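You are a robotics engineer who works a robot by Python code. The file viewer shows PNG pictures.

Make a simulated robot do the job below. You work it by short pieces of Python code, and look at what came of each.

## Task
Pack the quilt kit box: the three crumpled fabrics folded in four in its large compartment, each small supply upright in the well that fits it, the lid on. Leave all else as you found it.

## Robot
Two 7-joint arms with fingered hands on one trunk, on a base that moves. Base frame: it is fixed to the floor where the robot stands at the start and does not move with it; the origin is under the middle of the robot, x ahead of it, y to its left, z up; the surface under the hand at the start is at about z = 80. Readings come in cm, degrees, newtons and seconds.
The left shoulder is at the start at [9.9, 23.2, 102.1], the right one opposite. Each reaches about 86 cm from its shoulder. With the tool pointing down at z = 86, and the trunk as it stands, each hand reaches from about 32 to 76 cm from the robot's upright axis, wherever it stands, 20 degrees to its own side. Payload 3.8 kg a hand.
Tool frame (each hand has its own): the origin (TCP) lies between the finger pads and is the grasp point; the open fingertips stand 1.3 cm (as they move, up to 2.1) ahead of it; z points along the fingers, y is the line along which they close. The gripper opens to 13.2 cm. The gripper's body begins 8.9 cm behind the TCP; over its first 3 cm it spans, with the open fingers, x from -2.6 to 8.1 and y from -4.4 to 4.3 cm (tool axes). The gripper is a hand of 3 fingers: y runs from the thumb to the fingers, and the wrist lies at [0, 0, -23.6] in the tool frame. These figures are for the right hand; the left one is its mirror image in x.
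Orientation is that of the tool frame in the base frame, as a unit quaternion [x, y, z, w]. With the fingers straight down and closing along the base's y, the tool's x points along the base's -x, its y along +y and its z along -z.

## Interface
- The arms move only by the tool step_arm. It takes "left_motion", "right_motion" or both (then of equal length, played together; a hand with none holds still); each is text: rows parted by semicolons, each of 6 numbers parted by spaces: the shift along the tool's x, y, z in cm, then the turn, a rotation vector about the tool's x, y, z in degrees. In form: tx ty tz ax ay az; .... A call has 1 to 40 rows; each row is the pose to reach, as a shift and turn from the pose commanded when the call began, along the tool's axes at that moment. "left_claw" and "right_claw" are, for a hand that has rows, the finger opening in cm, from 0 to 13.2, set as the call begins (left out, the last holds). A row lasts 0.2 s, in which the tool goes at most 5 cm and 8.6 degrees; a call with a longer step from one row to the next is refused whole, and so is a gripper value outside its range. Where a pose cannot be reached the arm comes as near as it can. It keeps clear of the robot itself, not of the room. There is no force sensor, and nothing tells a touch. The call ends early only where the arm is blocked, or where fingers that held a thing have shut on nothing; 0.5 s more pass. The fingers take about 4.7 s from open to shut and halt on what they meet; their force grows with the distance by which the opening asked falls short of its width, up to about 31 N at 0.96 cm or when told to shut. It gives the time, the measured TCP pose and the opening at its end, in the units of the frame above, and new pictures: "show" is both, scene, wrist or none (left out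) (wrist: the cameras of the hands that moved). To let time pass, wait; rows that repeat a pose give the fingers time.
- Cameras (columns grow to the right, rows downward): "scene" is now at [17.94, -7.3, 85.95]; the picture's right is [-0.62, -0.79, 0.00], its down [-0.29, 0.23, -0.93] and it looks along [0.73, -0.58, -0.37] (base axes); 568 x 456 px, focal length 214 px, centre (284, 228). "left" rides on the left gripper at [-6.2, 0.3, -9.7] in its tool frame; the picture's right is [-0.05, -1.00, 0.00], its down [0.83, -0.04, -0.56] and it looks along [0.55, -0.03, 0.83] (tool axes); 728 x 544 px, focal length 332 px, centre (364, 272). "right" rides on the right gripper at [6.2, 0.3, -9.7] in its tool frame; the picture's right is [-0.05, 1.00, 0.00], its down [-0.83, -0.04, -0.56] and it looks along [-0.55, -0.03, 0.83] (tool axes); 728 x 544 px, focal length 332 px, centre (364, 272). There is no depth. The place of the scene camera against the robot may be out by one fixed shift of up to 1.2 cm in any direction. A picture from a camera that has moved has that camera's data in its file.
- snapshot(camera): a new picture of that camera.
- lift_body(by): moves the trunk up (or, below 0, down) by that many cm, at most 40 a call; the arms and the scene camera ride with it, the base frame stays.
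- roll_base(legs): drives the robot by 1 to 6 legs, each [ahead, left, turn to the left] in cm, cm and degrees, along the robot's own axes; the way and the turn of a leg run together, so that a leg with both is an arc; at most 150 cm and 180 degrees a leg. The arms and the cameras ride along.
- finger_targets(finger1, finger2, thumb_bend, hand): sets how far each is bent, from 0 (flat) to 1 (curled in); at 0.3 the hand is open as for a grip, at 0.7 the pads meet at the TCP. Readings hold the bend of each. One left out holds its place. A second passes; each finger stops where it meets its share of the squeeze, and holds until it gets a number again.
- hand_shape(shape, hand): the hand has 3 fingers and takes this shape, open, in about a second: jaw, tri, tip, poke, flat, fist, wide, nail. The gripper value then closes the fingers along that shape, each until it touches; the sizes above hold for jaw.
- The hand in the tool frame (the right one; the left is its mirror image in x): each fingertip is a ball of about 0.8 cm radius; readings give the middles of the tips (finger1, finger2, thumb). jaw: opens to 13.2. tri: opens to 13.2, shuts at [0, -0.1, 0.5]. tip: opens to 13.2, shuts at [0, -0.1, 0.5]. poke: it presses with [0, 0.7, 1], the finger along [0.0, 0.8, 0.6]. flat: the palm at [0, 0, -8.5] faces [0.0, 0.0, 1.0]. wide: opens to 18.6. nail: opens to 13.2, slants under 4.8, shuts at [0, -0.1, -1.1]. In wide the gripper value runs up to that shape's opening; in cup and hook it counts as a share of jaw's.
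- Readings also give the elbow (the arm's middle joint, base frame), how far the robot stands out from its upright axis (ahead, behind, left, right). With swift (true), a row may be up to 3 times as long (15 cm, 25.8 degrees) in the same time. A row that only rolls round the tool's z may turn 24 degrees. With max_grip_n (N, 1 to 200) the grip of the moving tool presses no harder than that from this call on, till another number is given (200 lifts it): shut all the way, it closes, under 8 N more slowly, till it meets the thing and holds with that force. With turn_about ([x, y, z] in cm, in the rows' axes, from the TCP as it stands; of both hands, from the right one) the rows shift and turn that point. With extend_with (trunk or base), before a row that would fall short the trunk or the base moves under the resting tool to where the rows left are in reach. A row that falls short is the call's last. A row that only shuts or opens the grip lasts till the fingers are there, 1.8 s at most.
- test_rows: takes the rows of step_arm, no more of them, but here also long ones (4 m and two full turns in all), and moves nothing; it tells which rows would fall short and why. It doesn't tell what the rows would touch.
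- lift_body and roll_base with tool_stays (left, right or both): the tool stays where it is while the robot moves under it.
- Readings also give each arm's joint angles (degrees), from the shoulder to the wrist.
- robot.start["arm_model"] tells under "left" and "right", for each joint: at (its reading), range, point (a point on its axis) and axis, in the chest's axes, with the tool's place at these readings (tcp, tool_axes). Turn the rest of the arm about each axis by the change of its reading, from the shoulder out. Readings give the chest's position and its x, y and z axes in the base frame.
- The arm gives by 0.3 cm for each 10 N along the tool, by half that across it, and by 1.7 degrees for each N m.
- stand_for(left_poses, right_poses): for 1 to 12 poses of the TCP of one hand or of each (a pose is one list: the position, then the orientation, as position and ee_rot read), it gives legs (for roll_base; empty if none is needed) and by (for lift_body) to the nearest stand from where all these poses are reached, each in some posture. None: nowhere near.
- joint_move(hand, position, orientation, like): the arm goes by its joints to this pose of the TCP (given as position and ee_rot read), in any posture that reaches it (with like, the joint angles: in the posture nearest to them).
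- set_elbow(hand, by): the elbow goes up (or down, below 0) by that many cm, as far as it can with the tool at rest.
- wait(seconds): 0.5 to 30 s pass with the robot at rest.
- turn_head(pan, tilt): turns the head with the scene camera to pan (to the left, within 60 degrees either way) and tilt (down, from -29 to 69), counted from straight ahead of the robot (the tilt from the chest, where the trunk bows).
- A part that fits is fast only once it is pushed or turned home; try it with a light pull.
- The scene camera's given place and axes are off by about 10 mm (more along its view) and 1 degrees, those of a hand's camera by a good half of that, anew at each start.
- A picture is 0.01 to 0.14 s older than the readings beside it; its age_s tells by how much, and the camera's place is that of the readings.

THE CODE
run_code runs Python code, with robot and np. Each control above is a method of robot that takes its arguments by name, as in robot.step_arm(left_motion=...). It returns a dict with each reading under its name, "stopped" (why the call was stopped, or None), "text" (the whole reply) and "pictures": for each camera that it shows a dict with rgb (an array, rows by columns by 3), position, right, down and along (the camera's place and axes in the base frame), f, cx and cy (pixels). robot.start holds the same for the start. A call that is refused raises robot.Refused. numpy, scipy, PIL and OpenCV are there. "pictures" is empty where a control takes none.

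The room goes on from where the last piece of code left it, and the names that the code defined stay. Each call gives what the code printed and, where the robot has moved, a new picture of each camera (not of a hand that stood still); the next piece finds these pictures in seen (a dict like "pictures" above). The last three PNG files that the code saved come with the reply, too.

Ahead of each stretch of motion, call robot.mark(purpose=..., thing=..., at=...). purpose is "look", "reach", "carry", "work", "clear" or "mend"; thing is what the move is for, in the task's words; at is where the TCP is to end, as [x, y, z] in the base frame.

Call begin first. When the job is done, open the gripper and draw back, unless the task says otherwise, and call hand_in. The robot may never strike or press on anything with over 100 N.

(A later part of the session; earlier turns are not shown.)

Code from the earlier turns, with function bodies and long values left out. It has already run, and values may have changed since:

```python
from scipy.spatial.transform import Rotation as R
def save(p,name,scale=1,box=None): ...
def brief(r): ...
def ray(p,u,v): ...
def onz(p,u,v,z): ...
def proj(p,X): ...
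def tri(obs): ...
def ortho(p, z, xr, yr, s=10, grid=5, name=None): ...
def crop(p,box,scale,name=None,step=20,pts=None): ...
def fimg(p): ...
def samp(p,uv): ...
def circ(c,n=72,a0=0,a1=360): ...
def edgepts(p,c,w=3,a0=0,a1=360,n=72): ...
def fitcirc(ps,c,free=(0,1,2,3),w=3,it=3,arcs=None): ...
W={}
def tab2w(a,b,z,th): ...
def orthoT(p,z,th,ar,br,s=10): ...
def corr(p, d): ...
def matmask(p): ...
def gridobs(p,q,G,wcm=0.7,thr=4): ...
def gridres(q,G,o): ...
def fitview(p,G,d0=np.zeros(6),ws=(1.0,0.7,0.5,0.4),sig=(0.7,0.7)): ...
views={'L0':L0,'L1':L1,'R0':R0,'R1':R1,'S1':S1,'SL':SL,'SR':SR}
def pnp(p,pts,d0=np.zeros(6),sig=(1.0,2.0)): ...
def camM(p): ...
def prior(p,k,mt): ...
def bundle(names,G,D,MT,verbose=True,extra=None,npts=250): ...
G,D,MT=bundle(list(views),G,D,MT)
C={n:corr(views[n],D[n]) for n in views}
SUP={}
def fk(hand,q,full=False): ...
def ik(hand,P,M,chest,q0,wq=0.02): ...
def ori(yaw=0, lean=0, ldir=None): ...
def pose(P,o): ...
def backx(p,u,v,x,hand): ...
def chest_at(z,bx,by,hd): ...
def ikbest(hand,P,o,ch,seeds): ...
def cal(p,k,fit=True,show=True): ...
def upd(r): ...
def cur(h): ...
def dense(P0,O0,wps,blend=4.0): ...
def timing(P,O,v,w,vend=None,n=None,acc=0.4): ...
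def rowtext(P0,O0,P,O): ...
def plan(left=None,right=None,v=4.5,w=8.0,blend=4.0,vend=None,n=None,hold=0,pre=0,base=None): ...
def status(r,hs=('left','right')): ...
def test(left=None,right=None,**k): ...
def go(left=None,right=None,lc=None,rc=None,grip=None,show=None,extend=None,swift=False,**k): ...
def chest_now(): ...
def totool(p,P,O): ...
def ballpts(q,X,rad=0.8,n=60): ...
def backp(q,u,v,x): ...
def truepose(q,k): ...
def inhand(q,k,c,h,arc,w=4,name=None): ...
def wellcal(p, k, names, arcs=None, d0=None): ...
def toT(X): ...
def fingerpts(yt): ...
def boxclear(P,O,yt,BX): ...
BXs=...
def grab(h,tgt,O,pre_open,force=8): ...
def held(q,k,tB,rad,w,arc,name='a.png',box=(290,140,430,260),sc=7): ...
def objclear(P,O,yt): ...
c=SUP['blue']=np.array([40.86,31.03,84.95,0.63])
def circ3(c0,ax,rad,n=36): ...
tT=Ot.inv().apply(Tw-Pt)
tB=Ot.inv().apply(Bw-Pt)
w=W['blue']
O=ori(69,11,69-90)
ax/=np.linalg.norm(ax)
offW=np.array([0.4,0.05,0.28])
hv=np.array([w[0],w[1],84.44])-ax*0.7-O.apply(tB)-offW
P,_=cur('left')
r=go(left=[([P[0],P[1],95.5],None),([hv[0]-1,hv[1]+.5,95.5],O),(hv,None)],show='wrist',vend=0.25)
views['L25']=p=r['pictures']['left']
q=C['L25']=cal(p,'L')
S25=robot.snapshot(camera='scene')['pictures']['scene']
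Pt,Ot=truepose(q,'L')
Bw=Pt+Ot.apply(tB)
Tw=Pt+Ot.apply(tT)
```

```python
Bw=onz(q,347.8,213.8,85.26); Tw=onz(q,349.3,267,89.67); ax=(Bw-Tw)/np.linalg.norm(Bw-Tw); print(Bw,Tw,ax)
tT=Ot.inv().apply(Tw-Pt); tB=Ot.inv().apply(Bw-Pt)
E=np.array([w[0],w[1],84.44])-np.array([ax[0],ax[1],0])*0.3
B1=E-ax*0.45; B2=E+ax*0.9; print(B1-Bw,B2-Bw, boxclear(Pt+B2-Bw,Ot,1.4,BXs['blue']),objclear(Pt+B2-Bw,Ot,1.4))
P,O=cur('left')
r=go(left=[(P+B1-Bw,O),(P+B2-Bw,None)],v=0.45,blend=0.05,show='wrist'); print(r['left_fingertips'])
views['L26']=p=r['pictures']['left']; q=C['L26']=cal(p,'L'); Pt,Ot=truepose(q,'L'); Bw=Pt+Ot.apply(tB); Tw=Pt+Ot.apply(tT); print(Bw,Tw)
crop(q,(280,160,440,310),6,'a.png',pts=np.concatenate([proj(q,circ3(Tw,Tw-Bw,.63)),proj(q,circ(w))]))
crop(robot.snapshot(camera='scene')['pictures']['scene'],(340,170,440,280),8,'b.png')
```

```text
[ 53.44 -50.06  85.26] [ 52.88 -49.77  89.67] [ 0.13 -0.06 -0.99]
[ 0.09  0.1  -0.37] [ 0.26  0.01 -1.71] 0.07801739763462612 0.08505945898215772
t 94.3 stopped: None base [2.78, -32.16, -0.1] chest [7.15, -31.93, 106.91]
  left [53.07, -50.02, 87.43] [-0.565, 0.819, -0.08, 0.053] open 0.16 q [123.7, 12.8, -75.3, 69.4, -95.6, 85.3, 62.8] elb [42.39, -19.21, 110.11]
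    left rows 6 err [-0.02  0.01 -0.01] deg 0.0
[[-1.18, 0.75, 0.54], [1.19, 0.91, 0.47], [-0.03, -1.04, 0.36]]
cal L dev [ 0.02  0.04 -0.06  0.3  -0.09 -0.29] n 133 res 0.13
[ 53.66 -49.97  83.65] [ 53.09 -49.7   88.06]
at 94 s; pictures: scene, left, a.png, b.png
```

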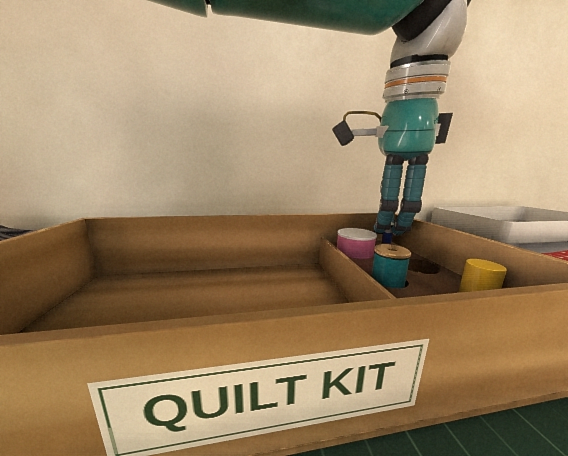

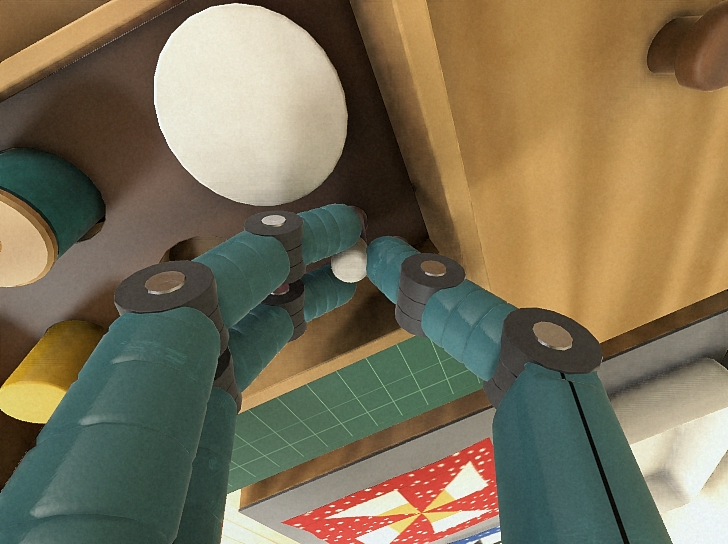

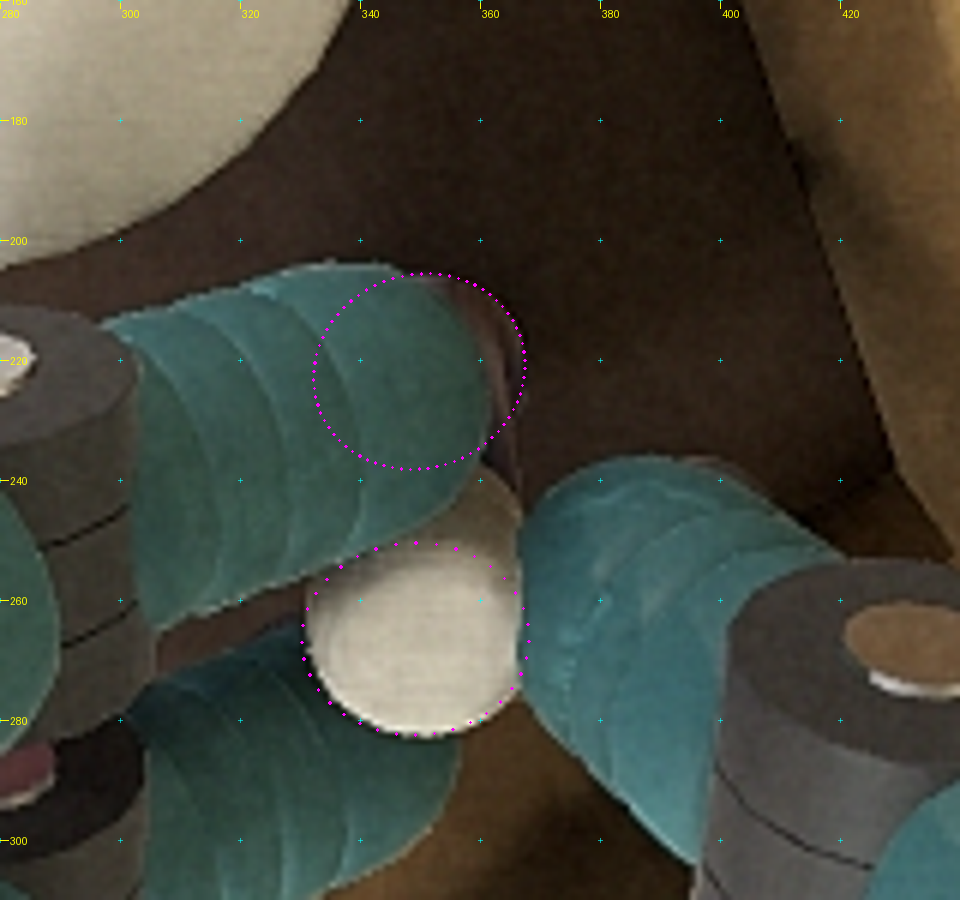

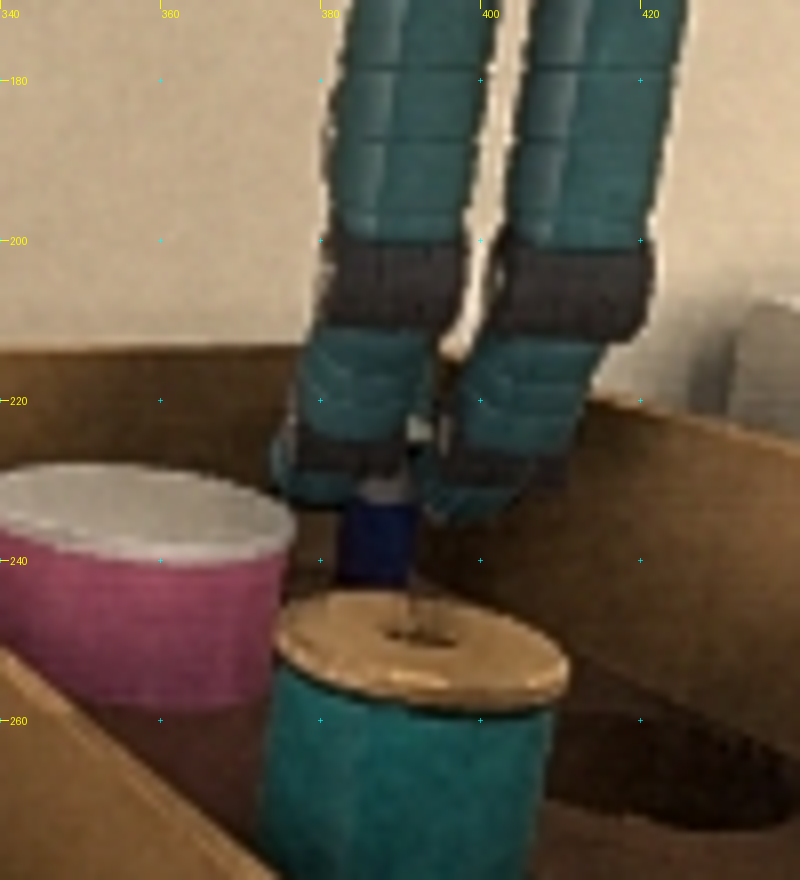

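```python
P,O=cur('left')
robot.mark(purpose='clear',thing='the blue needle tube',at=[51,-46,95])
r=go(left=[(P+[-0.3,0.1,3],O),(P+[-1,1,7],O),([51,-45,96],ori(69))],lc=1.3,pre=4,v=3,blend=2,show='wrist'); print(r['left_fingertips'])
views['L27']=p=r['pictures']['left']; q=C['L27']=cal(p,'L')
crop(q,(250,150,520,400),4,'a.png',pts=np.concatenate([proj(q,circ([w[0],w[1],87.3,.63],24)),proj(q,circ(w,24))]))
crop(robot.snapshot(camera='scene')['pictures']['scene'],(330,190,510,310),6,'b.png')
```

```text
t 97.4 stopped: None base [2.78, -32.16, -0.1] chest [7.15, -31.94, 106.91]
  left [51.01, -45.0, 96.03] [-0.565, 0.825, -0.002, 0.002] open 1.29 q [129.0, 18.7, -68.6, 68.5, -82.5, 99.5, 58.0] elb [42.62, -16.82, 114.3]
    left rows 10 err [0.01 0.   0.03] deg 0.38
[[-1.13, 1.51, 0.46], [1.19, 1.46, 0.5], [0.02, -1.64, 0.46]]
cal L dev [-0.07  0.06 -0.01  0.18 -0.07 -0.22] n 188 res 0.15
at 97 s; pictures: scene, left, a.png, b.png
```

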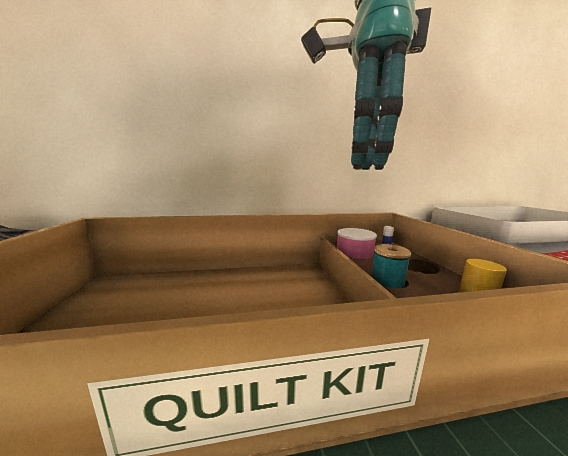

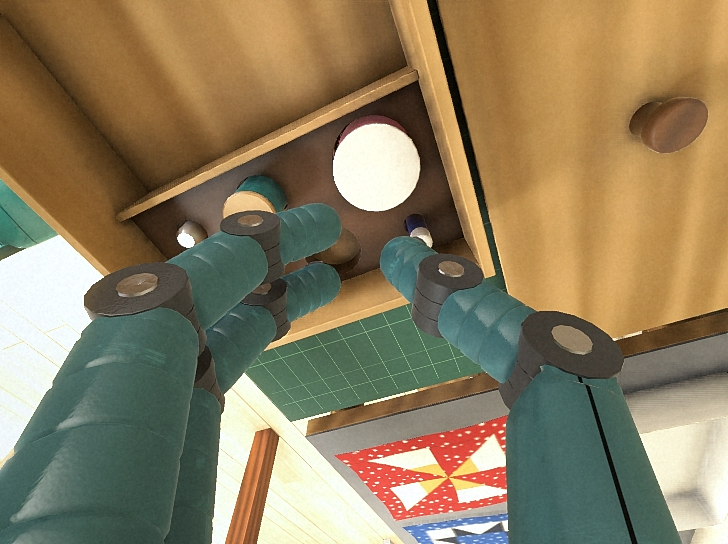

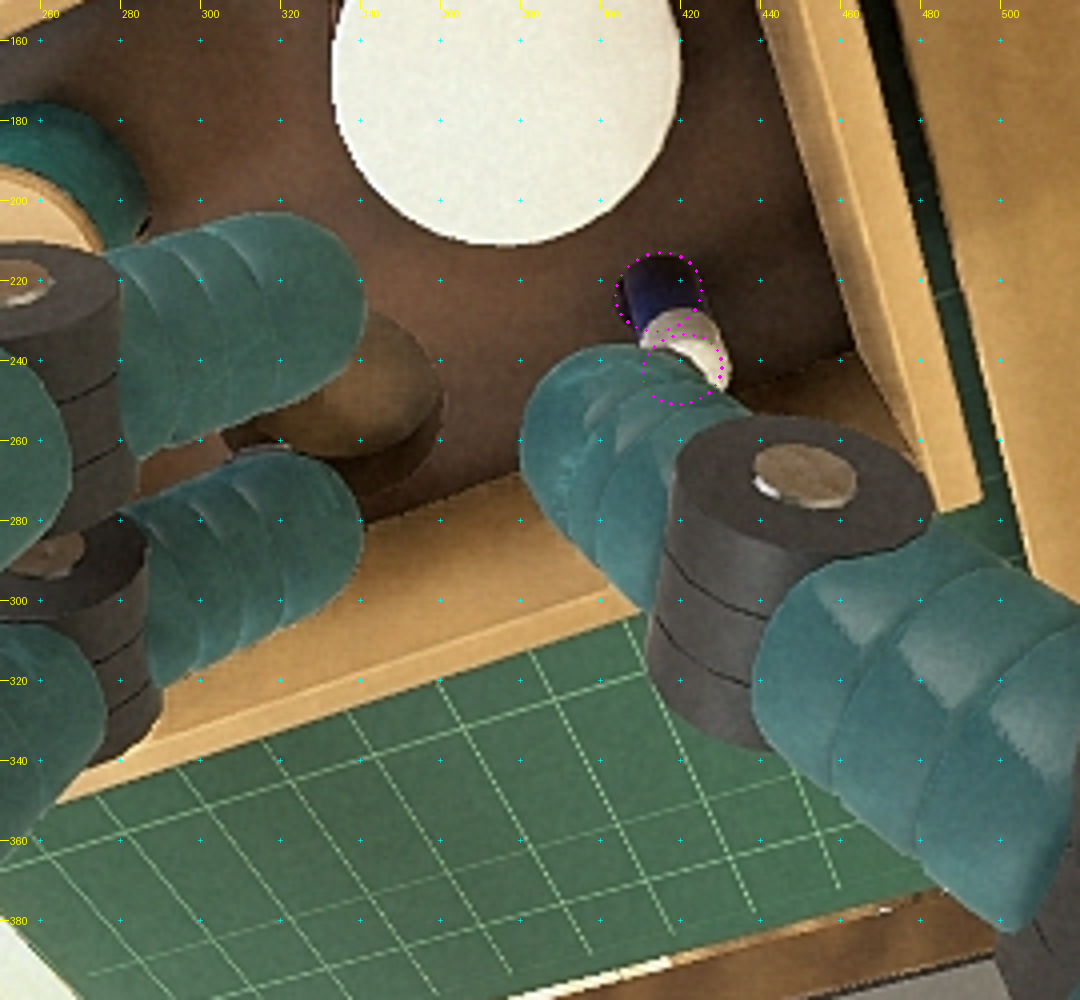

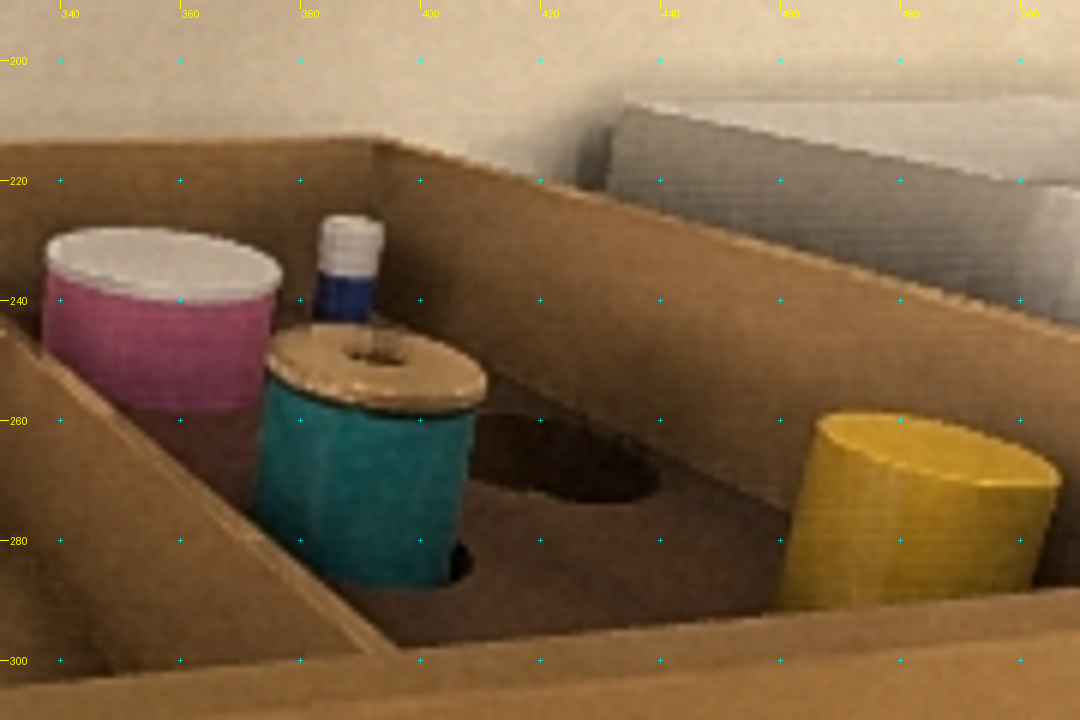

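```python
def chest_at(z,bx,by,hd):
    x=np.interp(z,[100.65,106.95,113,118.27],[5.42,4.35,2.1,-1.6]); pit=np.interp(z,[100.65,106.95,113,118.27],[32.2,27.25,19.3,7.2])
    Rb=R.from_euler('z',hd,degrees=True)
    return Rb.apply([x,0,z])+[bx,by,0],(Rb*R.from_euler('y',pit,degrees=True)).as_matrix()
for cz in (111,113,115,118):
    ch=chest_at(cz,2.78,-31.95,0)
    for nm,Pp,sd in [('pick',[32.76,-.75,84.2],[85.3,111.3,-66,102.4,-74.3,78.9,14.1]),('lift',[35,-3,95],[85.3,111.3,-66,102.4,-74.3,78.9,14.1]),('put',[*W['pins'][:2],86.5],[128,9.9,-74,80,-82.8,90.7,98])]:
        q_,e,pts=ikbest('left',Pp,ori(92),ch,[sd]); print(cz,nm,q_.round(),round(e,2),pts[3].round())
for z in (84.4,84.7,85.0):
    print(z,fitcirc([C['L0'],C['L1'],C['L2']],[32.76,-.75,z,2.0],free=(0,1,3),w=2,arcs=[(95,265)]*3))
crop(views['L22'],(390,440,490,530),8,'a.png')
```

```text
111 pick [ 25.  75.  -1. 141. -98. 104.  60.] 0.7 [ 16.  23. 101.]
111 lift [ 94. 104. -60. 141. -72.  85.  63.] 0.0 [ 18.  22. 120.]
111 put [117.   7. -80.  64. -86.  85.  83.] 0.0 [ 40. -21. 113.]
113 pick [ 28.  87. -16. 141. -99.  88.  62.] 0.03 [ 15.  24. 109.]
113 lift [ 91. 101. -63. 140. -76.  83.  64.] 0.0 [ 18.  22. 122.]
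113 put [113.   5. -81.  61. -86.  83.  82.] 0.0 [ 39. -22. 114.]
115 pick [  69.   96.  -75.  139. -101.   68.   65.] 0.0 [ 18.  22. 120.]
115 lift [ 86.  97. -68. 138. -81.  81.  64.] 0.0 [ 18.  21. 123.]
115 put [108.   1. -83.  55. -86.  81.  78.] 0.0 [ 37. -22. 115.]
118 pick [  63.   88.  -78.  133. -105.   67.   64.] 0.0 [ 18.  22. 120.]
118 lift [ 79.  91. -74. 134. -87.  78.  63.] 0.0 [ 18.  21. 125.]
118 put [ 99.  -6. -85.  43. -86.  78.  70.] 0.0 [ 34. -24. 116.]
84.4 (array([32.42, -0.74, 84.4 ,  2.08]), 0.30873681501409145)
84.7 (array([32.62, -0.74, 84.7 ,  2.07]), 0.258263249405038)
85.0 (array([32.79, -0.73, 85.  ,  2.05]), 0.2501139002445259)
at 97 s; pictures: a.png
```

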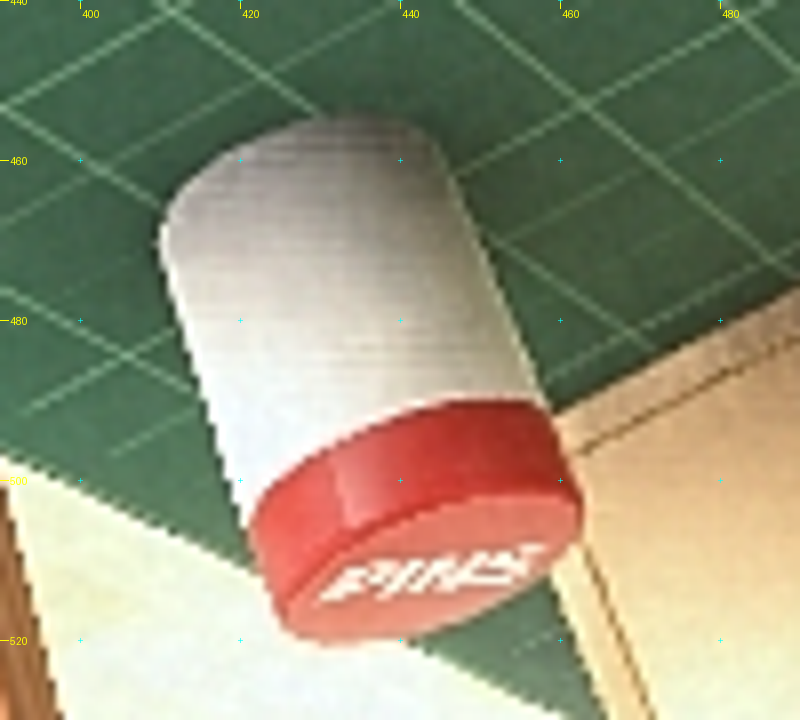

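```python
c=SUP['pins']=np.array([32.78,-0.74,85.0,2.05]); O=ori(92); offP=np.array([0.25,-0.15,0.2])
hov=np.array([c[0],c[1],c[2]+2.3])-offP
robot.mark(purpose='reach',thing='the pin jar',at=[c[0],c[1],84.6])
r=upd(robot.lift_body(by=11,tool_stays='left')); status(r)
wp=[([40,-14,96],ori(85)),([hov[0]+1,hov[1]-1,94],O),([hov[0],hov[1],90.5],None),(hov,None)]
t=test(left=wp+[(hov-[0,0,3],None)],blend=5)
if t['text'].startswith('every'):
    r=go(left=wp,lc=6.0,show='wrist',blend=5)
    views['L28']=r['pictures']['left']; q=C['L28']=cal(views['L28'],'L'); D['L28']=q['_d']
    Pt,Ot=truepose(q,'L'); P,O_=cur('left'); off=Pt-P; print('off',off)
    crop(q,(280,130,440,290),6,'a.png',pts=np.concatenate([proj(q,circ(c,36)),proj(q,circ([c[0],c[1],G['z'],2.0],36))]))
```

```text
t 99.8 stopped: None base [2.78, -32.16, -0.1] chest [1.21, -31.93, 118.3]
  left [50.97, -45.08, 95.75] [-0.565, 0.825, 0.0, 0.001] open 1.29 q [103.1, 6.2, -78.6, 51.4, -84.4, 86.4, 44.3] elb [35.99, -19.29, 121.01]
  right [32.17, -69.73, 116.66] [0.0, 1.0, -0.002, 0.006] open 13.18 q [-8.2, 113.9, 43.2, 113.6, 122.4, -102.3, -53.0] elb [7.51, -84.99, 132.19]
15 rows: every row is in reach
left fingertips at the last pose, as now bent (base frame): [[31.0, 0.6, 83.8], [31.1, -1.8, 83.8], [34.2, -0.5, 83.9]]
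t 102.9 stopped: None base [2.78, -32.16, -0.1] chest [1.25, -31.91, 118.22]
  left [32.55, -0.5, 87.31] [0.72, -0.694, 0.001, -0.001] open 5.97 q [70.8, 91.7, -83.5, 135.0, -100.1, 66.5, 63.5] elb [16.99, 21.89, 123.3]
    left rows 14 err [0.02 0.09 0.21] deg 0.19
cal L dev [-0.16  0.34  0.11  0.28  0.26  0.1 ] n 429 res 0.26
off [ 0.45 -0.32  0.16]
at 103 s; pictures: scene, right, left, a.png
```

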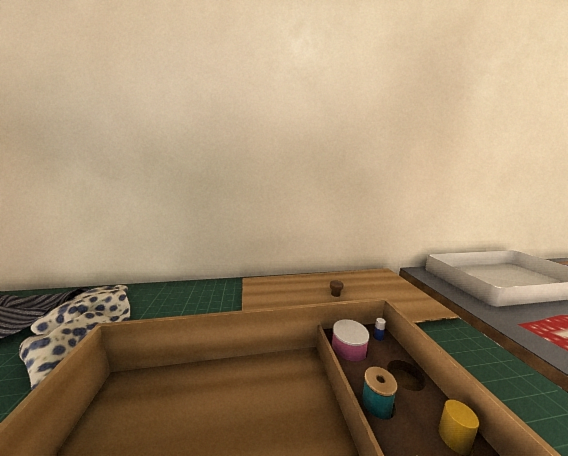

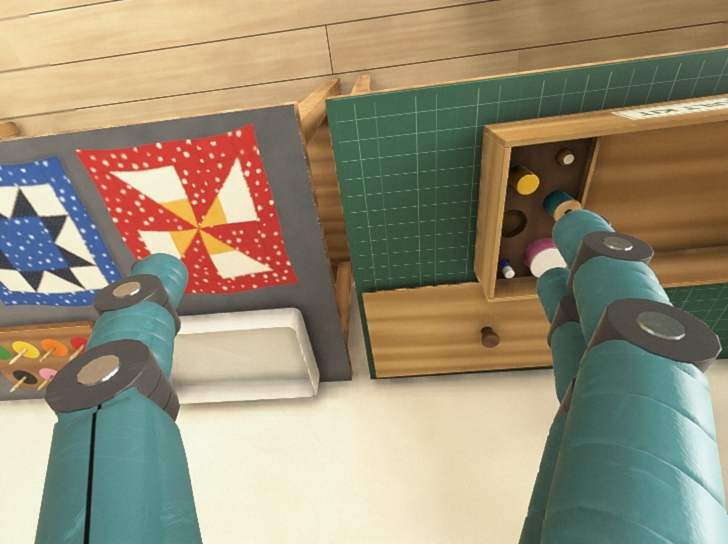

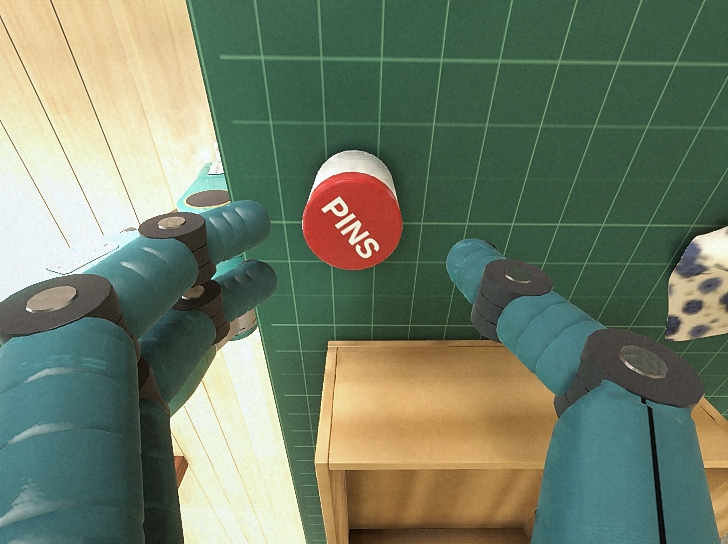

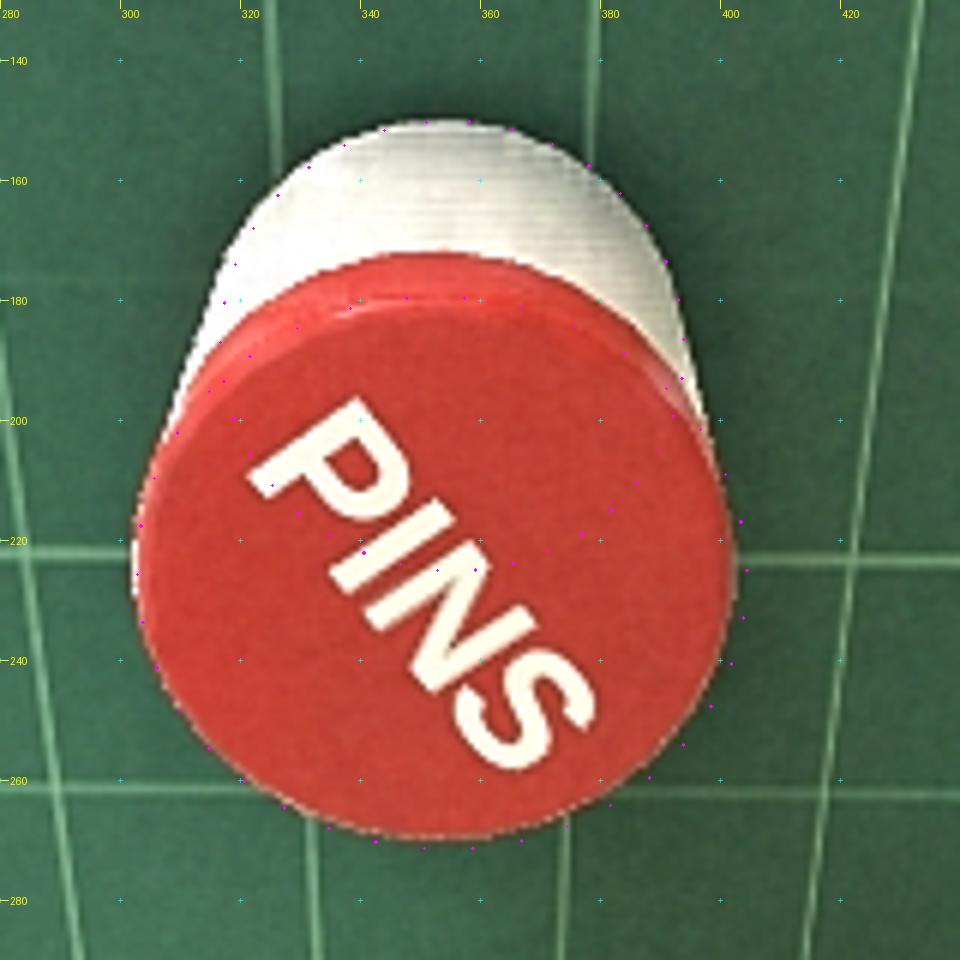

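```python
c=SUP['pins']=np.array([32.73,-0.72,84.95,2.02])
tgt=np.array([c[0],c[1],c[2]-0.7+0.48])-off-O.apply([0,0.08,0])
r=grab('left',tgt,O,5.2,force=8)
views['L29']=r['pictures']['left']; q=C['L29']=cal(views['L29'],'L')
t,m=fitcirc([q],c,free=(0,1,3),w=4,arcs=[(170,370)]); b,m2=fitcirc([q],[t[0],t[1],G['z'],2.02],free=(0,1),w=3,arcs=[(45,140)]); print(t,m,b,m2)
Pt,Ot=truepose(q,'L'); tB=Ot.inv().apply(b[:3]-Pt); tT=Ot.inv().apply(t[:3]-Pt); print(tT,tB)
crop(q,(280,150,440,330),5,'b.png',pts=np.concatenate([proj(q,circ(t,36)),proj(q,circ(b,18,10,170))]))
if 3<r['left_opening']<4.2 and np.abs(tB[:2]).max()<0.4:
    offW=np.array([0.45,0.0,0.25]); w=W['pins']
    hv=np.array([w[0],w[1],w[2]+0.5])-O.apply(tB)-offW
    P,_=cur('left')
    robot.mark(purpose='carry',thing='the pin jar',at=list(hv-[0,0,2.1]))
    r=go(left=[([P[0]+0.5,P[1],96],O),([hv[0],hv[1],96],None),(hv,None)],show='wrist',vend=0.25); print(r['left_fingertips'])
    views['L30']=p=r['pictures']['left']; q=C['L30']=cal(p,'L')
    Bw,b,ww=held(q,'L',tB,2.02,w,(45,140),box=(280,130,440,260),sc=6)
```

```text
t 104.0 stopped: None base [2.78, -32.16, -0.1] chest [1.24, -31.91, 118.22]
  left [32.35, -0.52, 84.6] [0.72, -0.694, 0.001, -0.001] open 5.19 q [67.5, 89.3, -84.8, 133.5, -104.8, 64.4, 65.0] elb [17.71, 21.79, 121.8]
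    left rows 3 err [-0.01 -0.12  0.03] deg 0.19
t 105.7 stopped: None base [2.78, -32.16, -0.1] chest [1.25, -31.91, 118.22]
  left [32.35, -0.5, 84.61] [0.72, -0.694, 0.001, -0.001] open 3.28 q [67.5, 89.3, -84.8, 133.5, -104.8, 64.4, 65.0] elb [17.71, 21.79, 121.8]
[[-1.21, 2.46, 0.49], [1.21, 2.55, 0.49], [0.02, -2.54, 0.38]]
cal L dev [-0.16  0.38  0.12  0.28  0.26  0.09] n 343 res 0.21
[32.76 -0.72 84.95  2.02] 0.3146233670251963 [32.76 -0.77 80.44  2.02] 0.20659653782669085
[-0.07  0.09 -0.2 ] [-0.04  0.12  4.31]
t 109.7 stopped: None base [2.78, -32.16, -0.1] chest [1.22, -31.93, 118.25]
  left [46.82, -50.29, 88.95] [0.717, -0.697, -0.001, 0.001] open 3.24 q [99.6, -4.1, -81.8, 46.3, -87.2, 81.0, 71.2] elb [33.92, -23.7, 117.1]
    left rows 18 err [-0.13 -0.03 -0.05] deg 0.41
[[-1.21, 2.46, 0.49], [1.21, 2.55, 0.49], [0.02, -2.54, 0.38]]
cal L dev [-0.06  0.05 -0.14  0.33  0.02 -0.19] n 195 res 0.22
rigid [ 47.07 -50.2   84.88] fit [ 47.14 -50.12  84.88   2.02] 0.16 well [ 47.27 -50.22  84.44   2.13] wellfit [ 47.25 -50.19  84.44   2.13] 0.21 off [0.39 0.06 0.24]
at 110 s; pictures: scene, left, b.png, a.png
```

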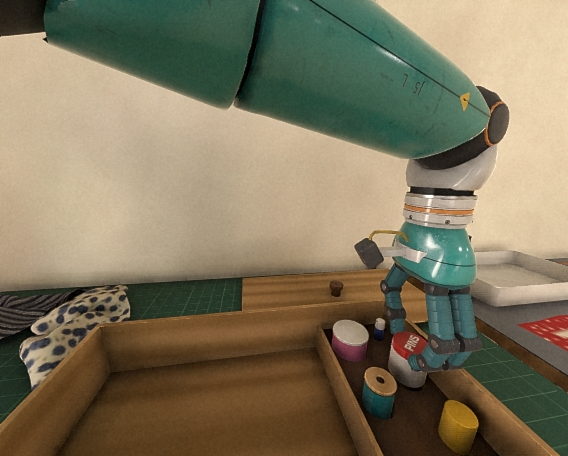

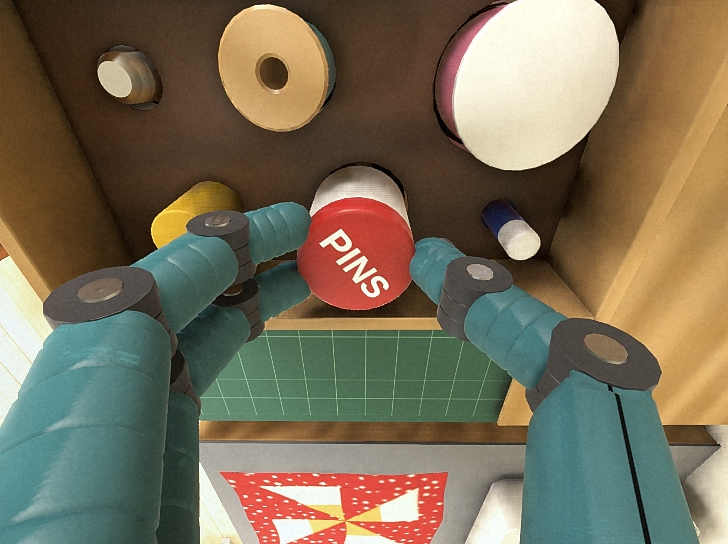

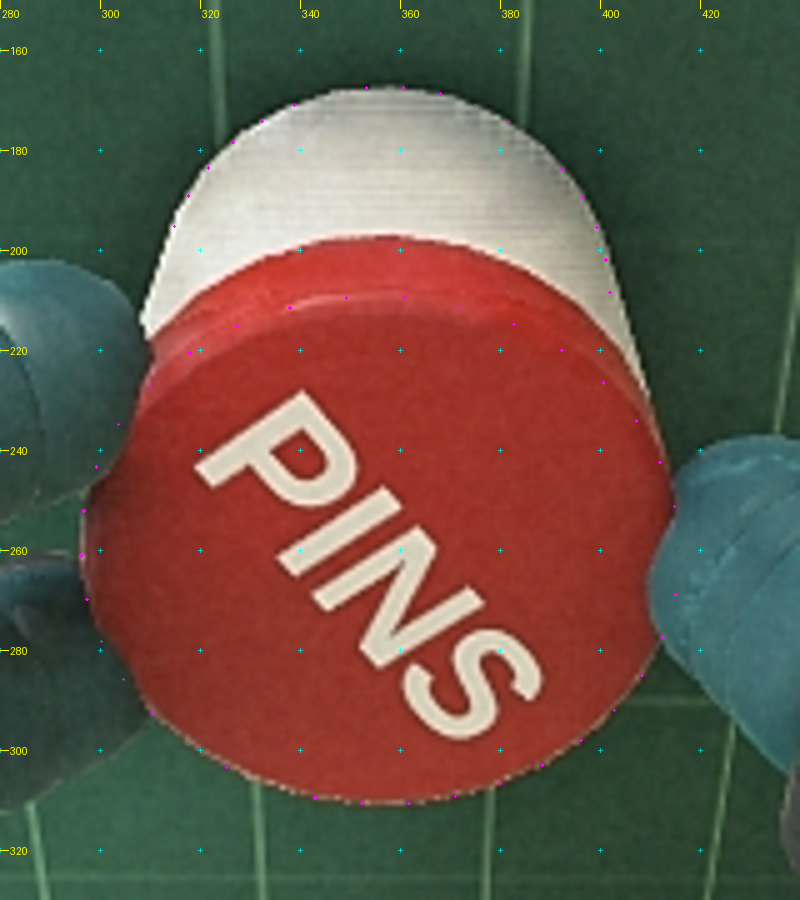

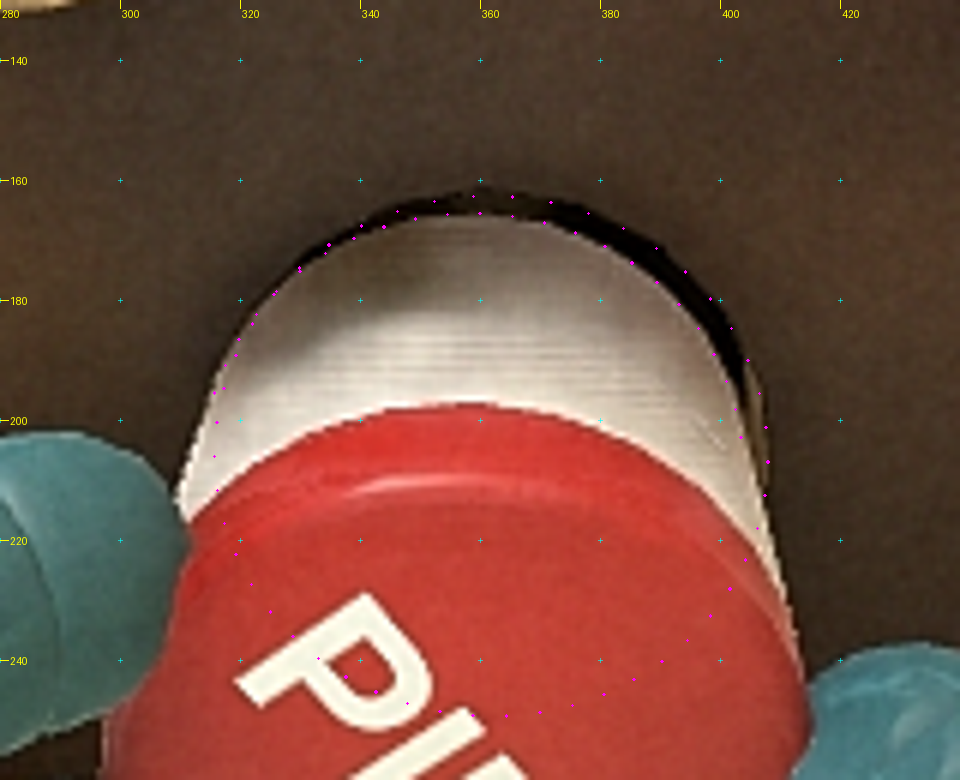

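```python
d=np.array([0.11,-0.06]); dz=82.88-Bw[2]; P,O=cur('left')
r=go(left=[(P+[d[0],d[1],-0.12],O),(P+[d[0],d[1],dz],None)],v=0.6,blend=0.05,show='wrist'); print(r['left_fingertips'])
crop(r['pictures']['left'],(280,150,440,330),5,'b.png')
```

```text
t 111.1 stopped: None base [2.78, -32.16, -0.1] chest [1.22, -31.91, 118.25]
  left [46.94, -50.33, 86.99] [0.717, -0.697, -0.001, 0.001] open 3.24 q [97.9, -5.6, -82.9, 43.9, -88.0, 79.4, 70.1] elb [33.52, -24.2, 116.0]
    left rows 6 err [0.01 0.02 0.04] deg 0.0
[[-1.21, 2.46, 0.49], [1.21, 2.55, 0.49], [0.02, -2.54, 0.38]]
at 111 s; pictures: scene, left, b.png
```

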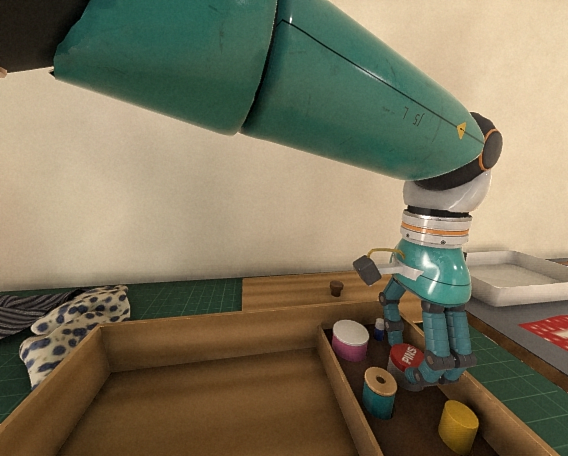

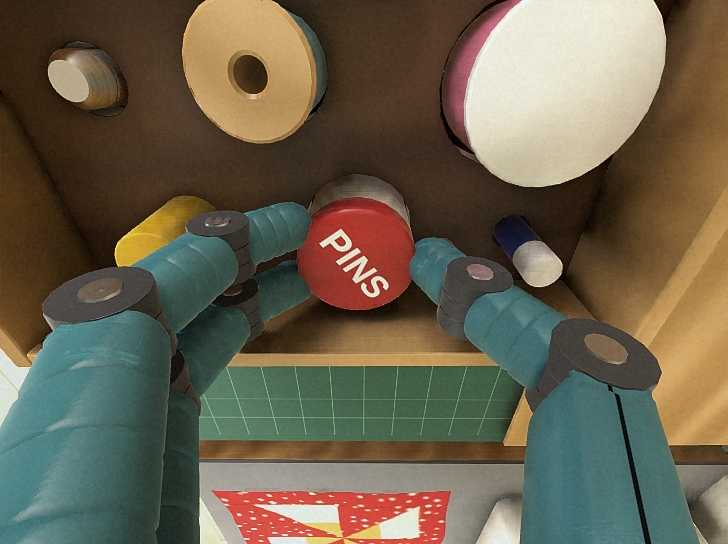

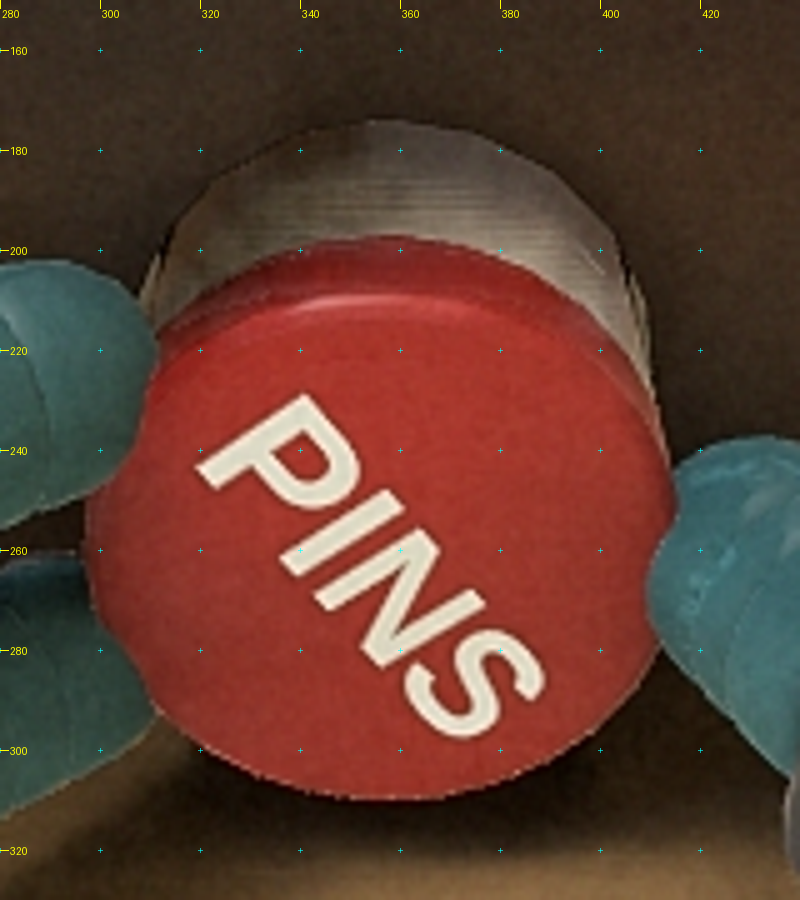

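```python
P,O=cur('left')
robot.mark(purpose='clear',thing='the pin jar',at=[46,-38,103])
r=go(left=[(P+[0,0,8],O),([46,-38,103],ori(105))],lc=4.3,pre=2,show='both')
views['L31']=p=r['pictures']['left']; q=C['L31']=cal(p,'L')
crop(r['pictures']['scene'],(300,280,520,456),5,'a.png',step=0)
```

```text
t 113.9 stopped: None base [2.78, -32.16, -0.1] chest [1.22, -31.89, 118.25]
  left [45.99, -37.96, 102.92] [0.794, -0.607, 0.003, 0.001] open 4.17 q [105.6, 26.0, -75.0, 83.0, -79.9, 90.1, 94.3] elb [37.4, -9.2, 125.91]
    left rows 9 err [-0.01  0.04 -0.08] deg 0.42
cal L dev [-0.22 -0.04  0.11  0.28  0.17  0.12] n 230 res 0.08
at 114 s; pictures: scene, left, a.png
```

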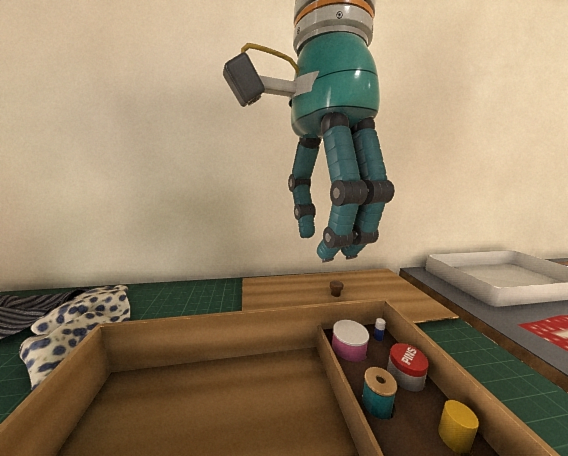

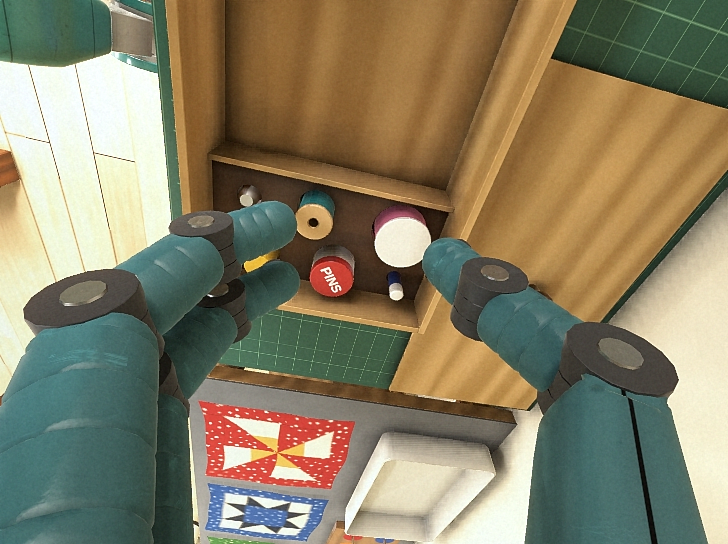

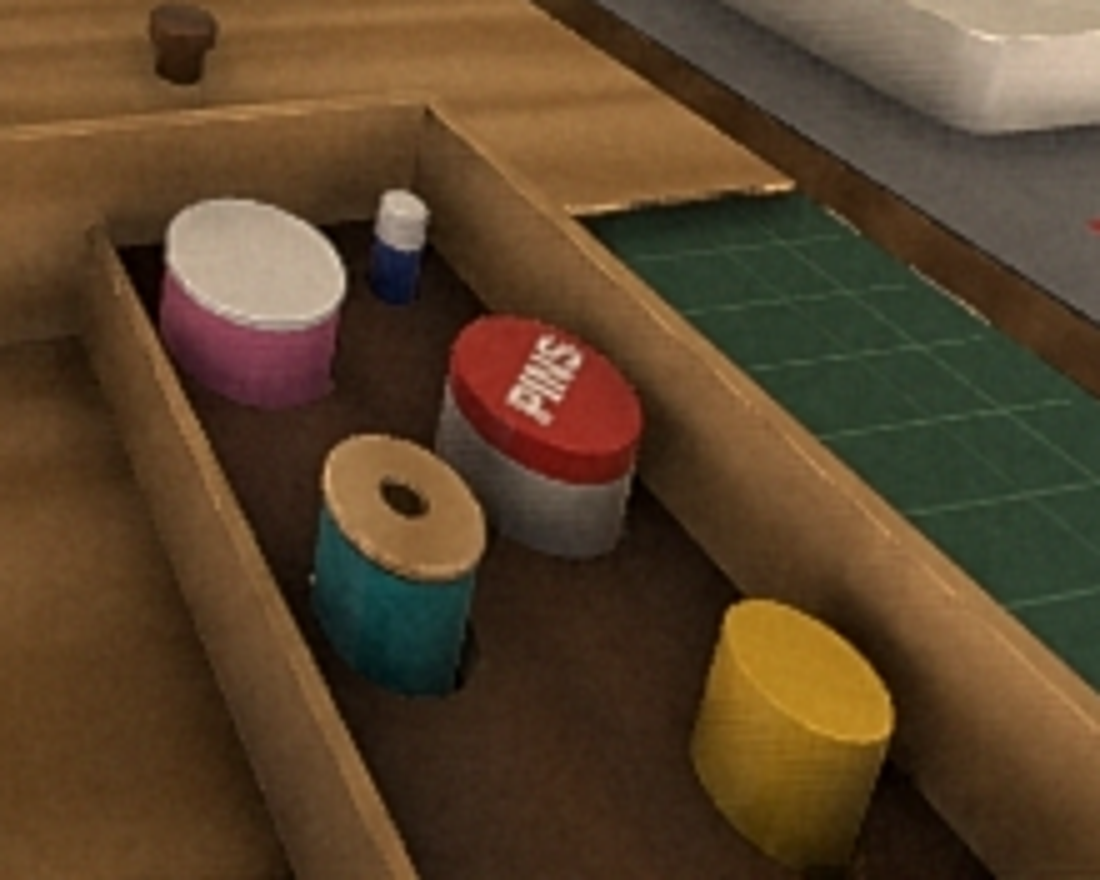

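```python
robot.mark(purpose='reach',thing='the spotted fabric (stand in front of the folding area)',at=[45,-3,103])
r=upd(robot.roll_base(legs=[[-1.3,35,0]])); status(r); print(r['stands out'])
r=upd(robot.turn_head(pan=12,tilt=42))
```

```text
t 117.6 stopped: None base [1.47, 2.59, 0.2] chest [-0.18, 2.5, 118.27]
  left [44.59, -3.19, 102.94] [0.797, -0.605, 0.001, 0.0] open 4.17 q [105.6, 26.0, -75.1, 82.9, -79.9, 90.2, 94.2] elb [35.8, 25.5, 125.91]
  right [30.98, -35.08, 116.8] [-0.004, 1.0, -0.002, 0.008] open 13.18 q [-7.8, 113.6, 43.5, 113.7, 122.4, -102.7, -52.8] elb [6.49, -50.49, 132.01]
[50.0, 28.0, 31.0, 61.0]
at 119 s; pictures: scene, right, left
```

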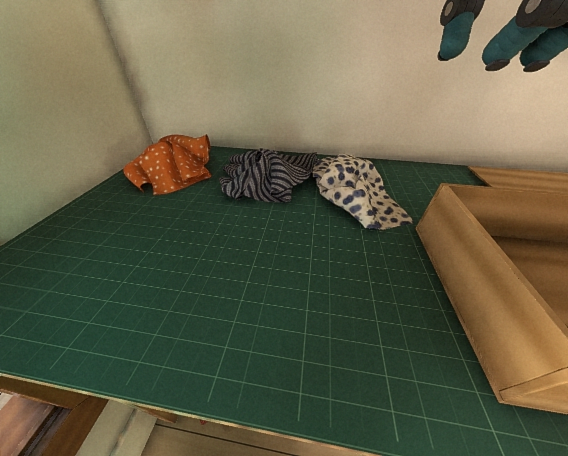

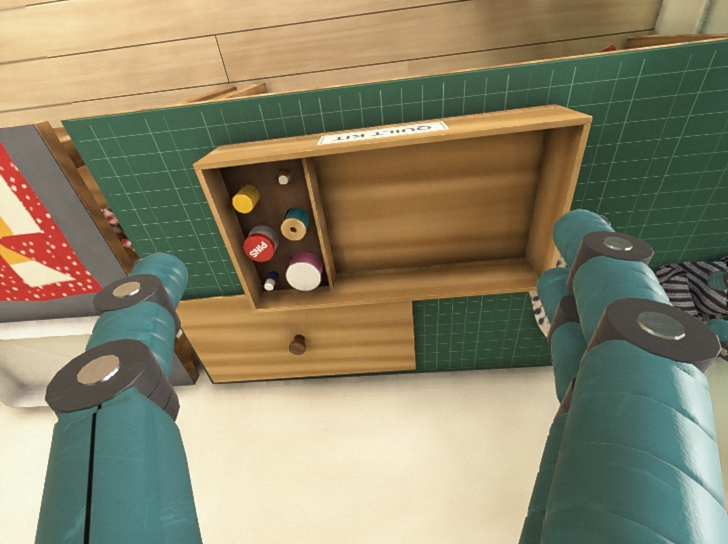

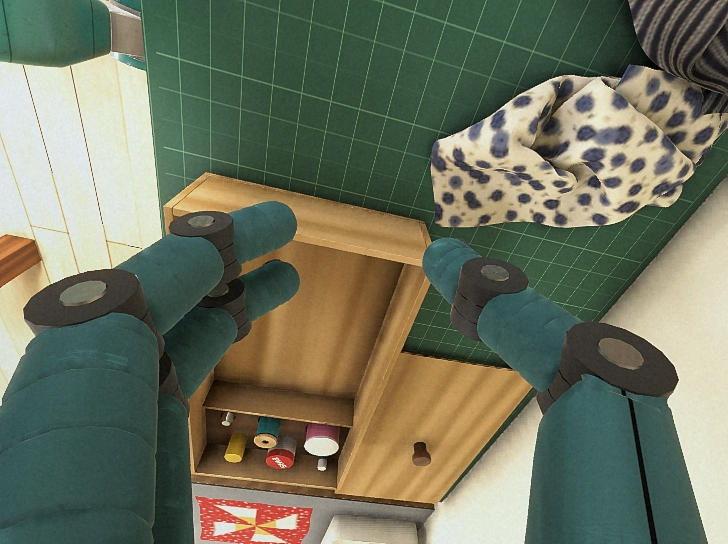

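```python
P3=dict(seen)
C['L32']=cal(P3['left'],'L'); C['S32']=cal(P3['scene'],'S'); C['R32']=cal(P3['right'],'R')
crop(C['L32'],(410,40,728,250),3.6,'a.png')
crop(C['S32'],(290,135,430,245),8,'b.png')
ortho(C['L32'],81.2,(46,84),(-16,16),26,name='c.png')
```

```text
cal L dev [-0.32  0.13  0.    0.05  0.18  0.14] n 734 res 0.07
cal S dev [ 0.04  0.04 -0.07 -0.   -0.06  0.05] n 1204 res 0.16
cal R dev [-0.01 -0.13 -0.    0.01 -0.07  0.03] n 1111 res 0.15
at 119 s; pictures: a.png, b.png, c.png
```

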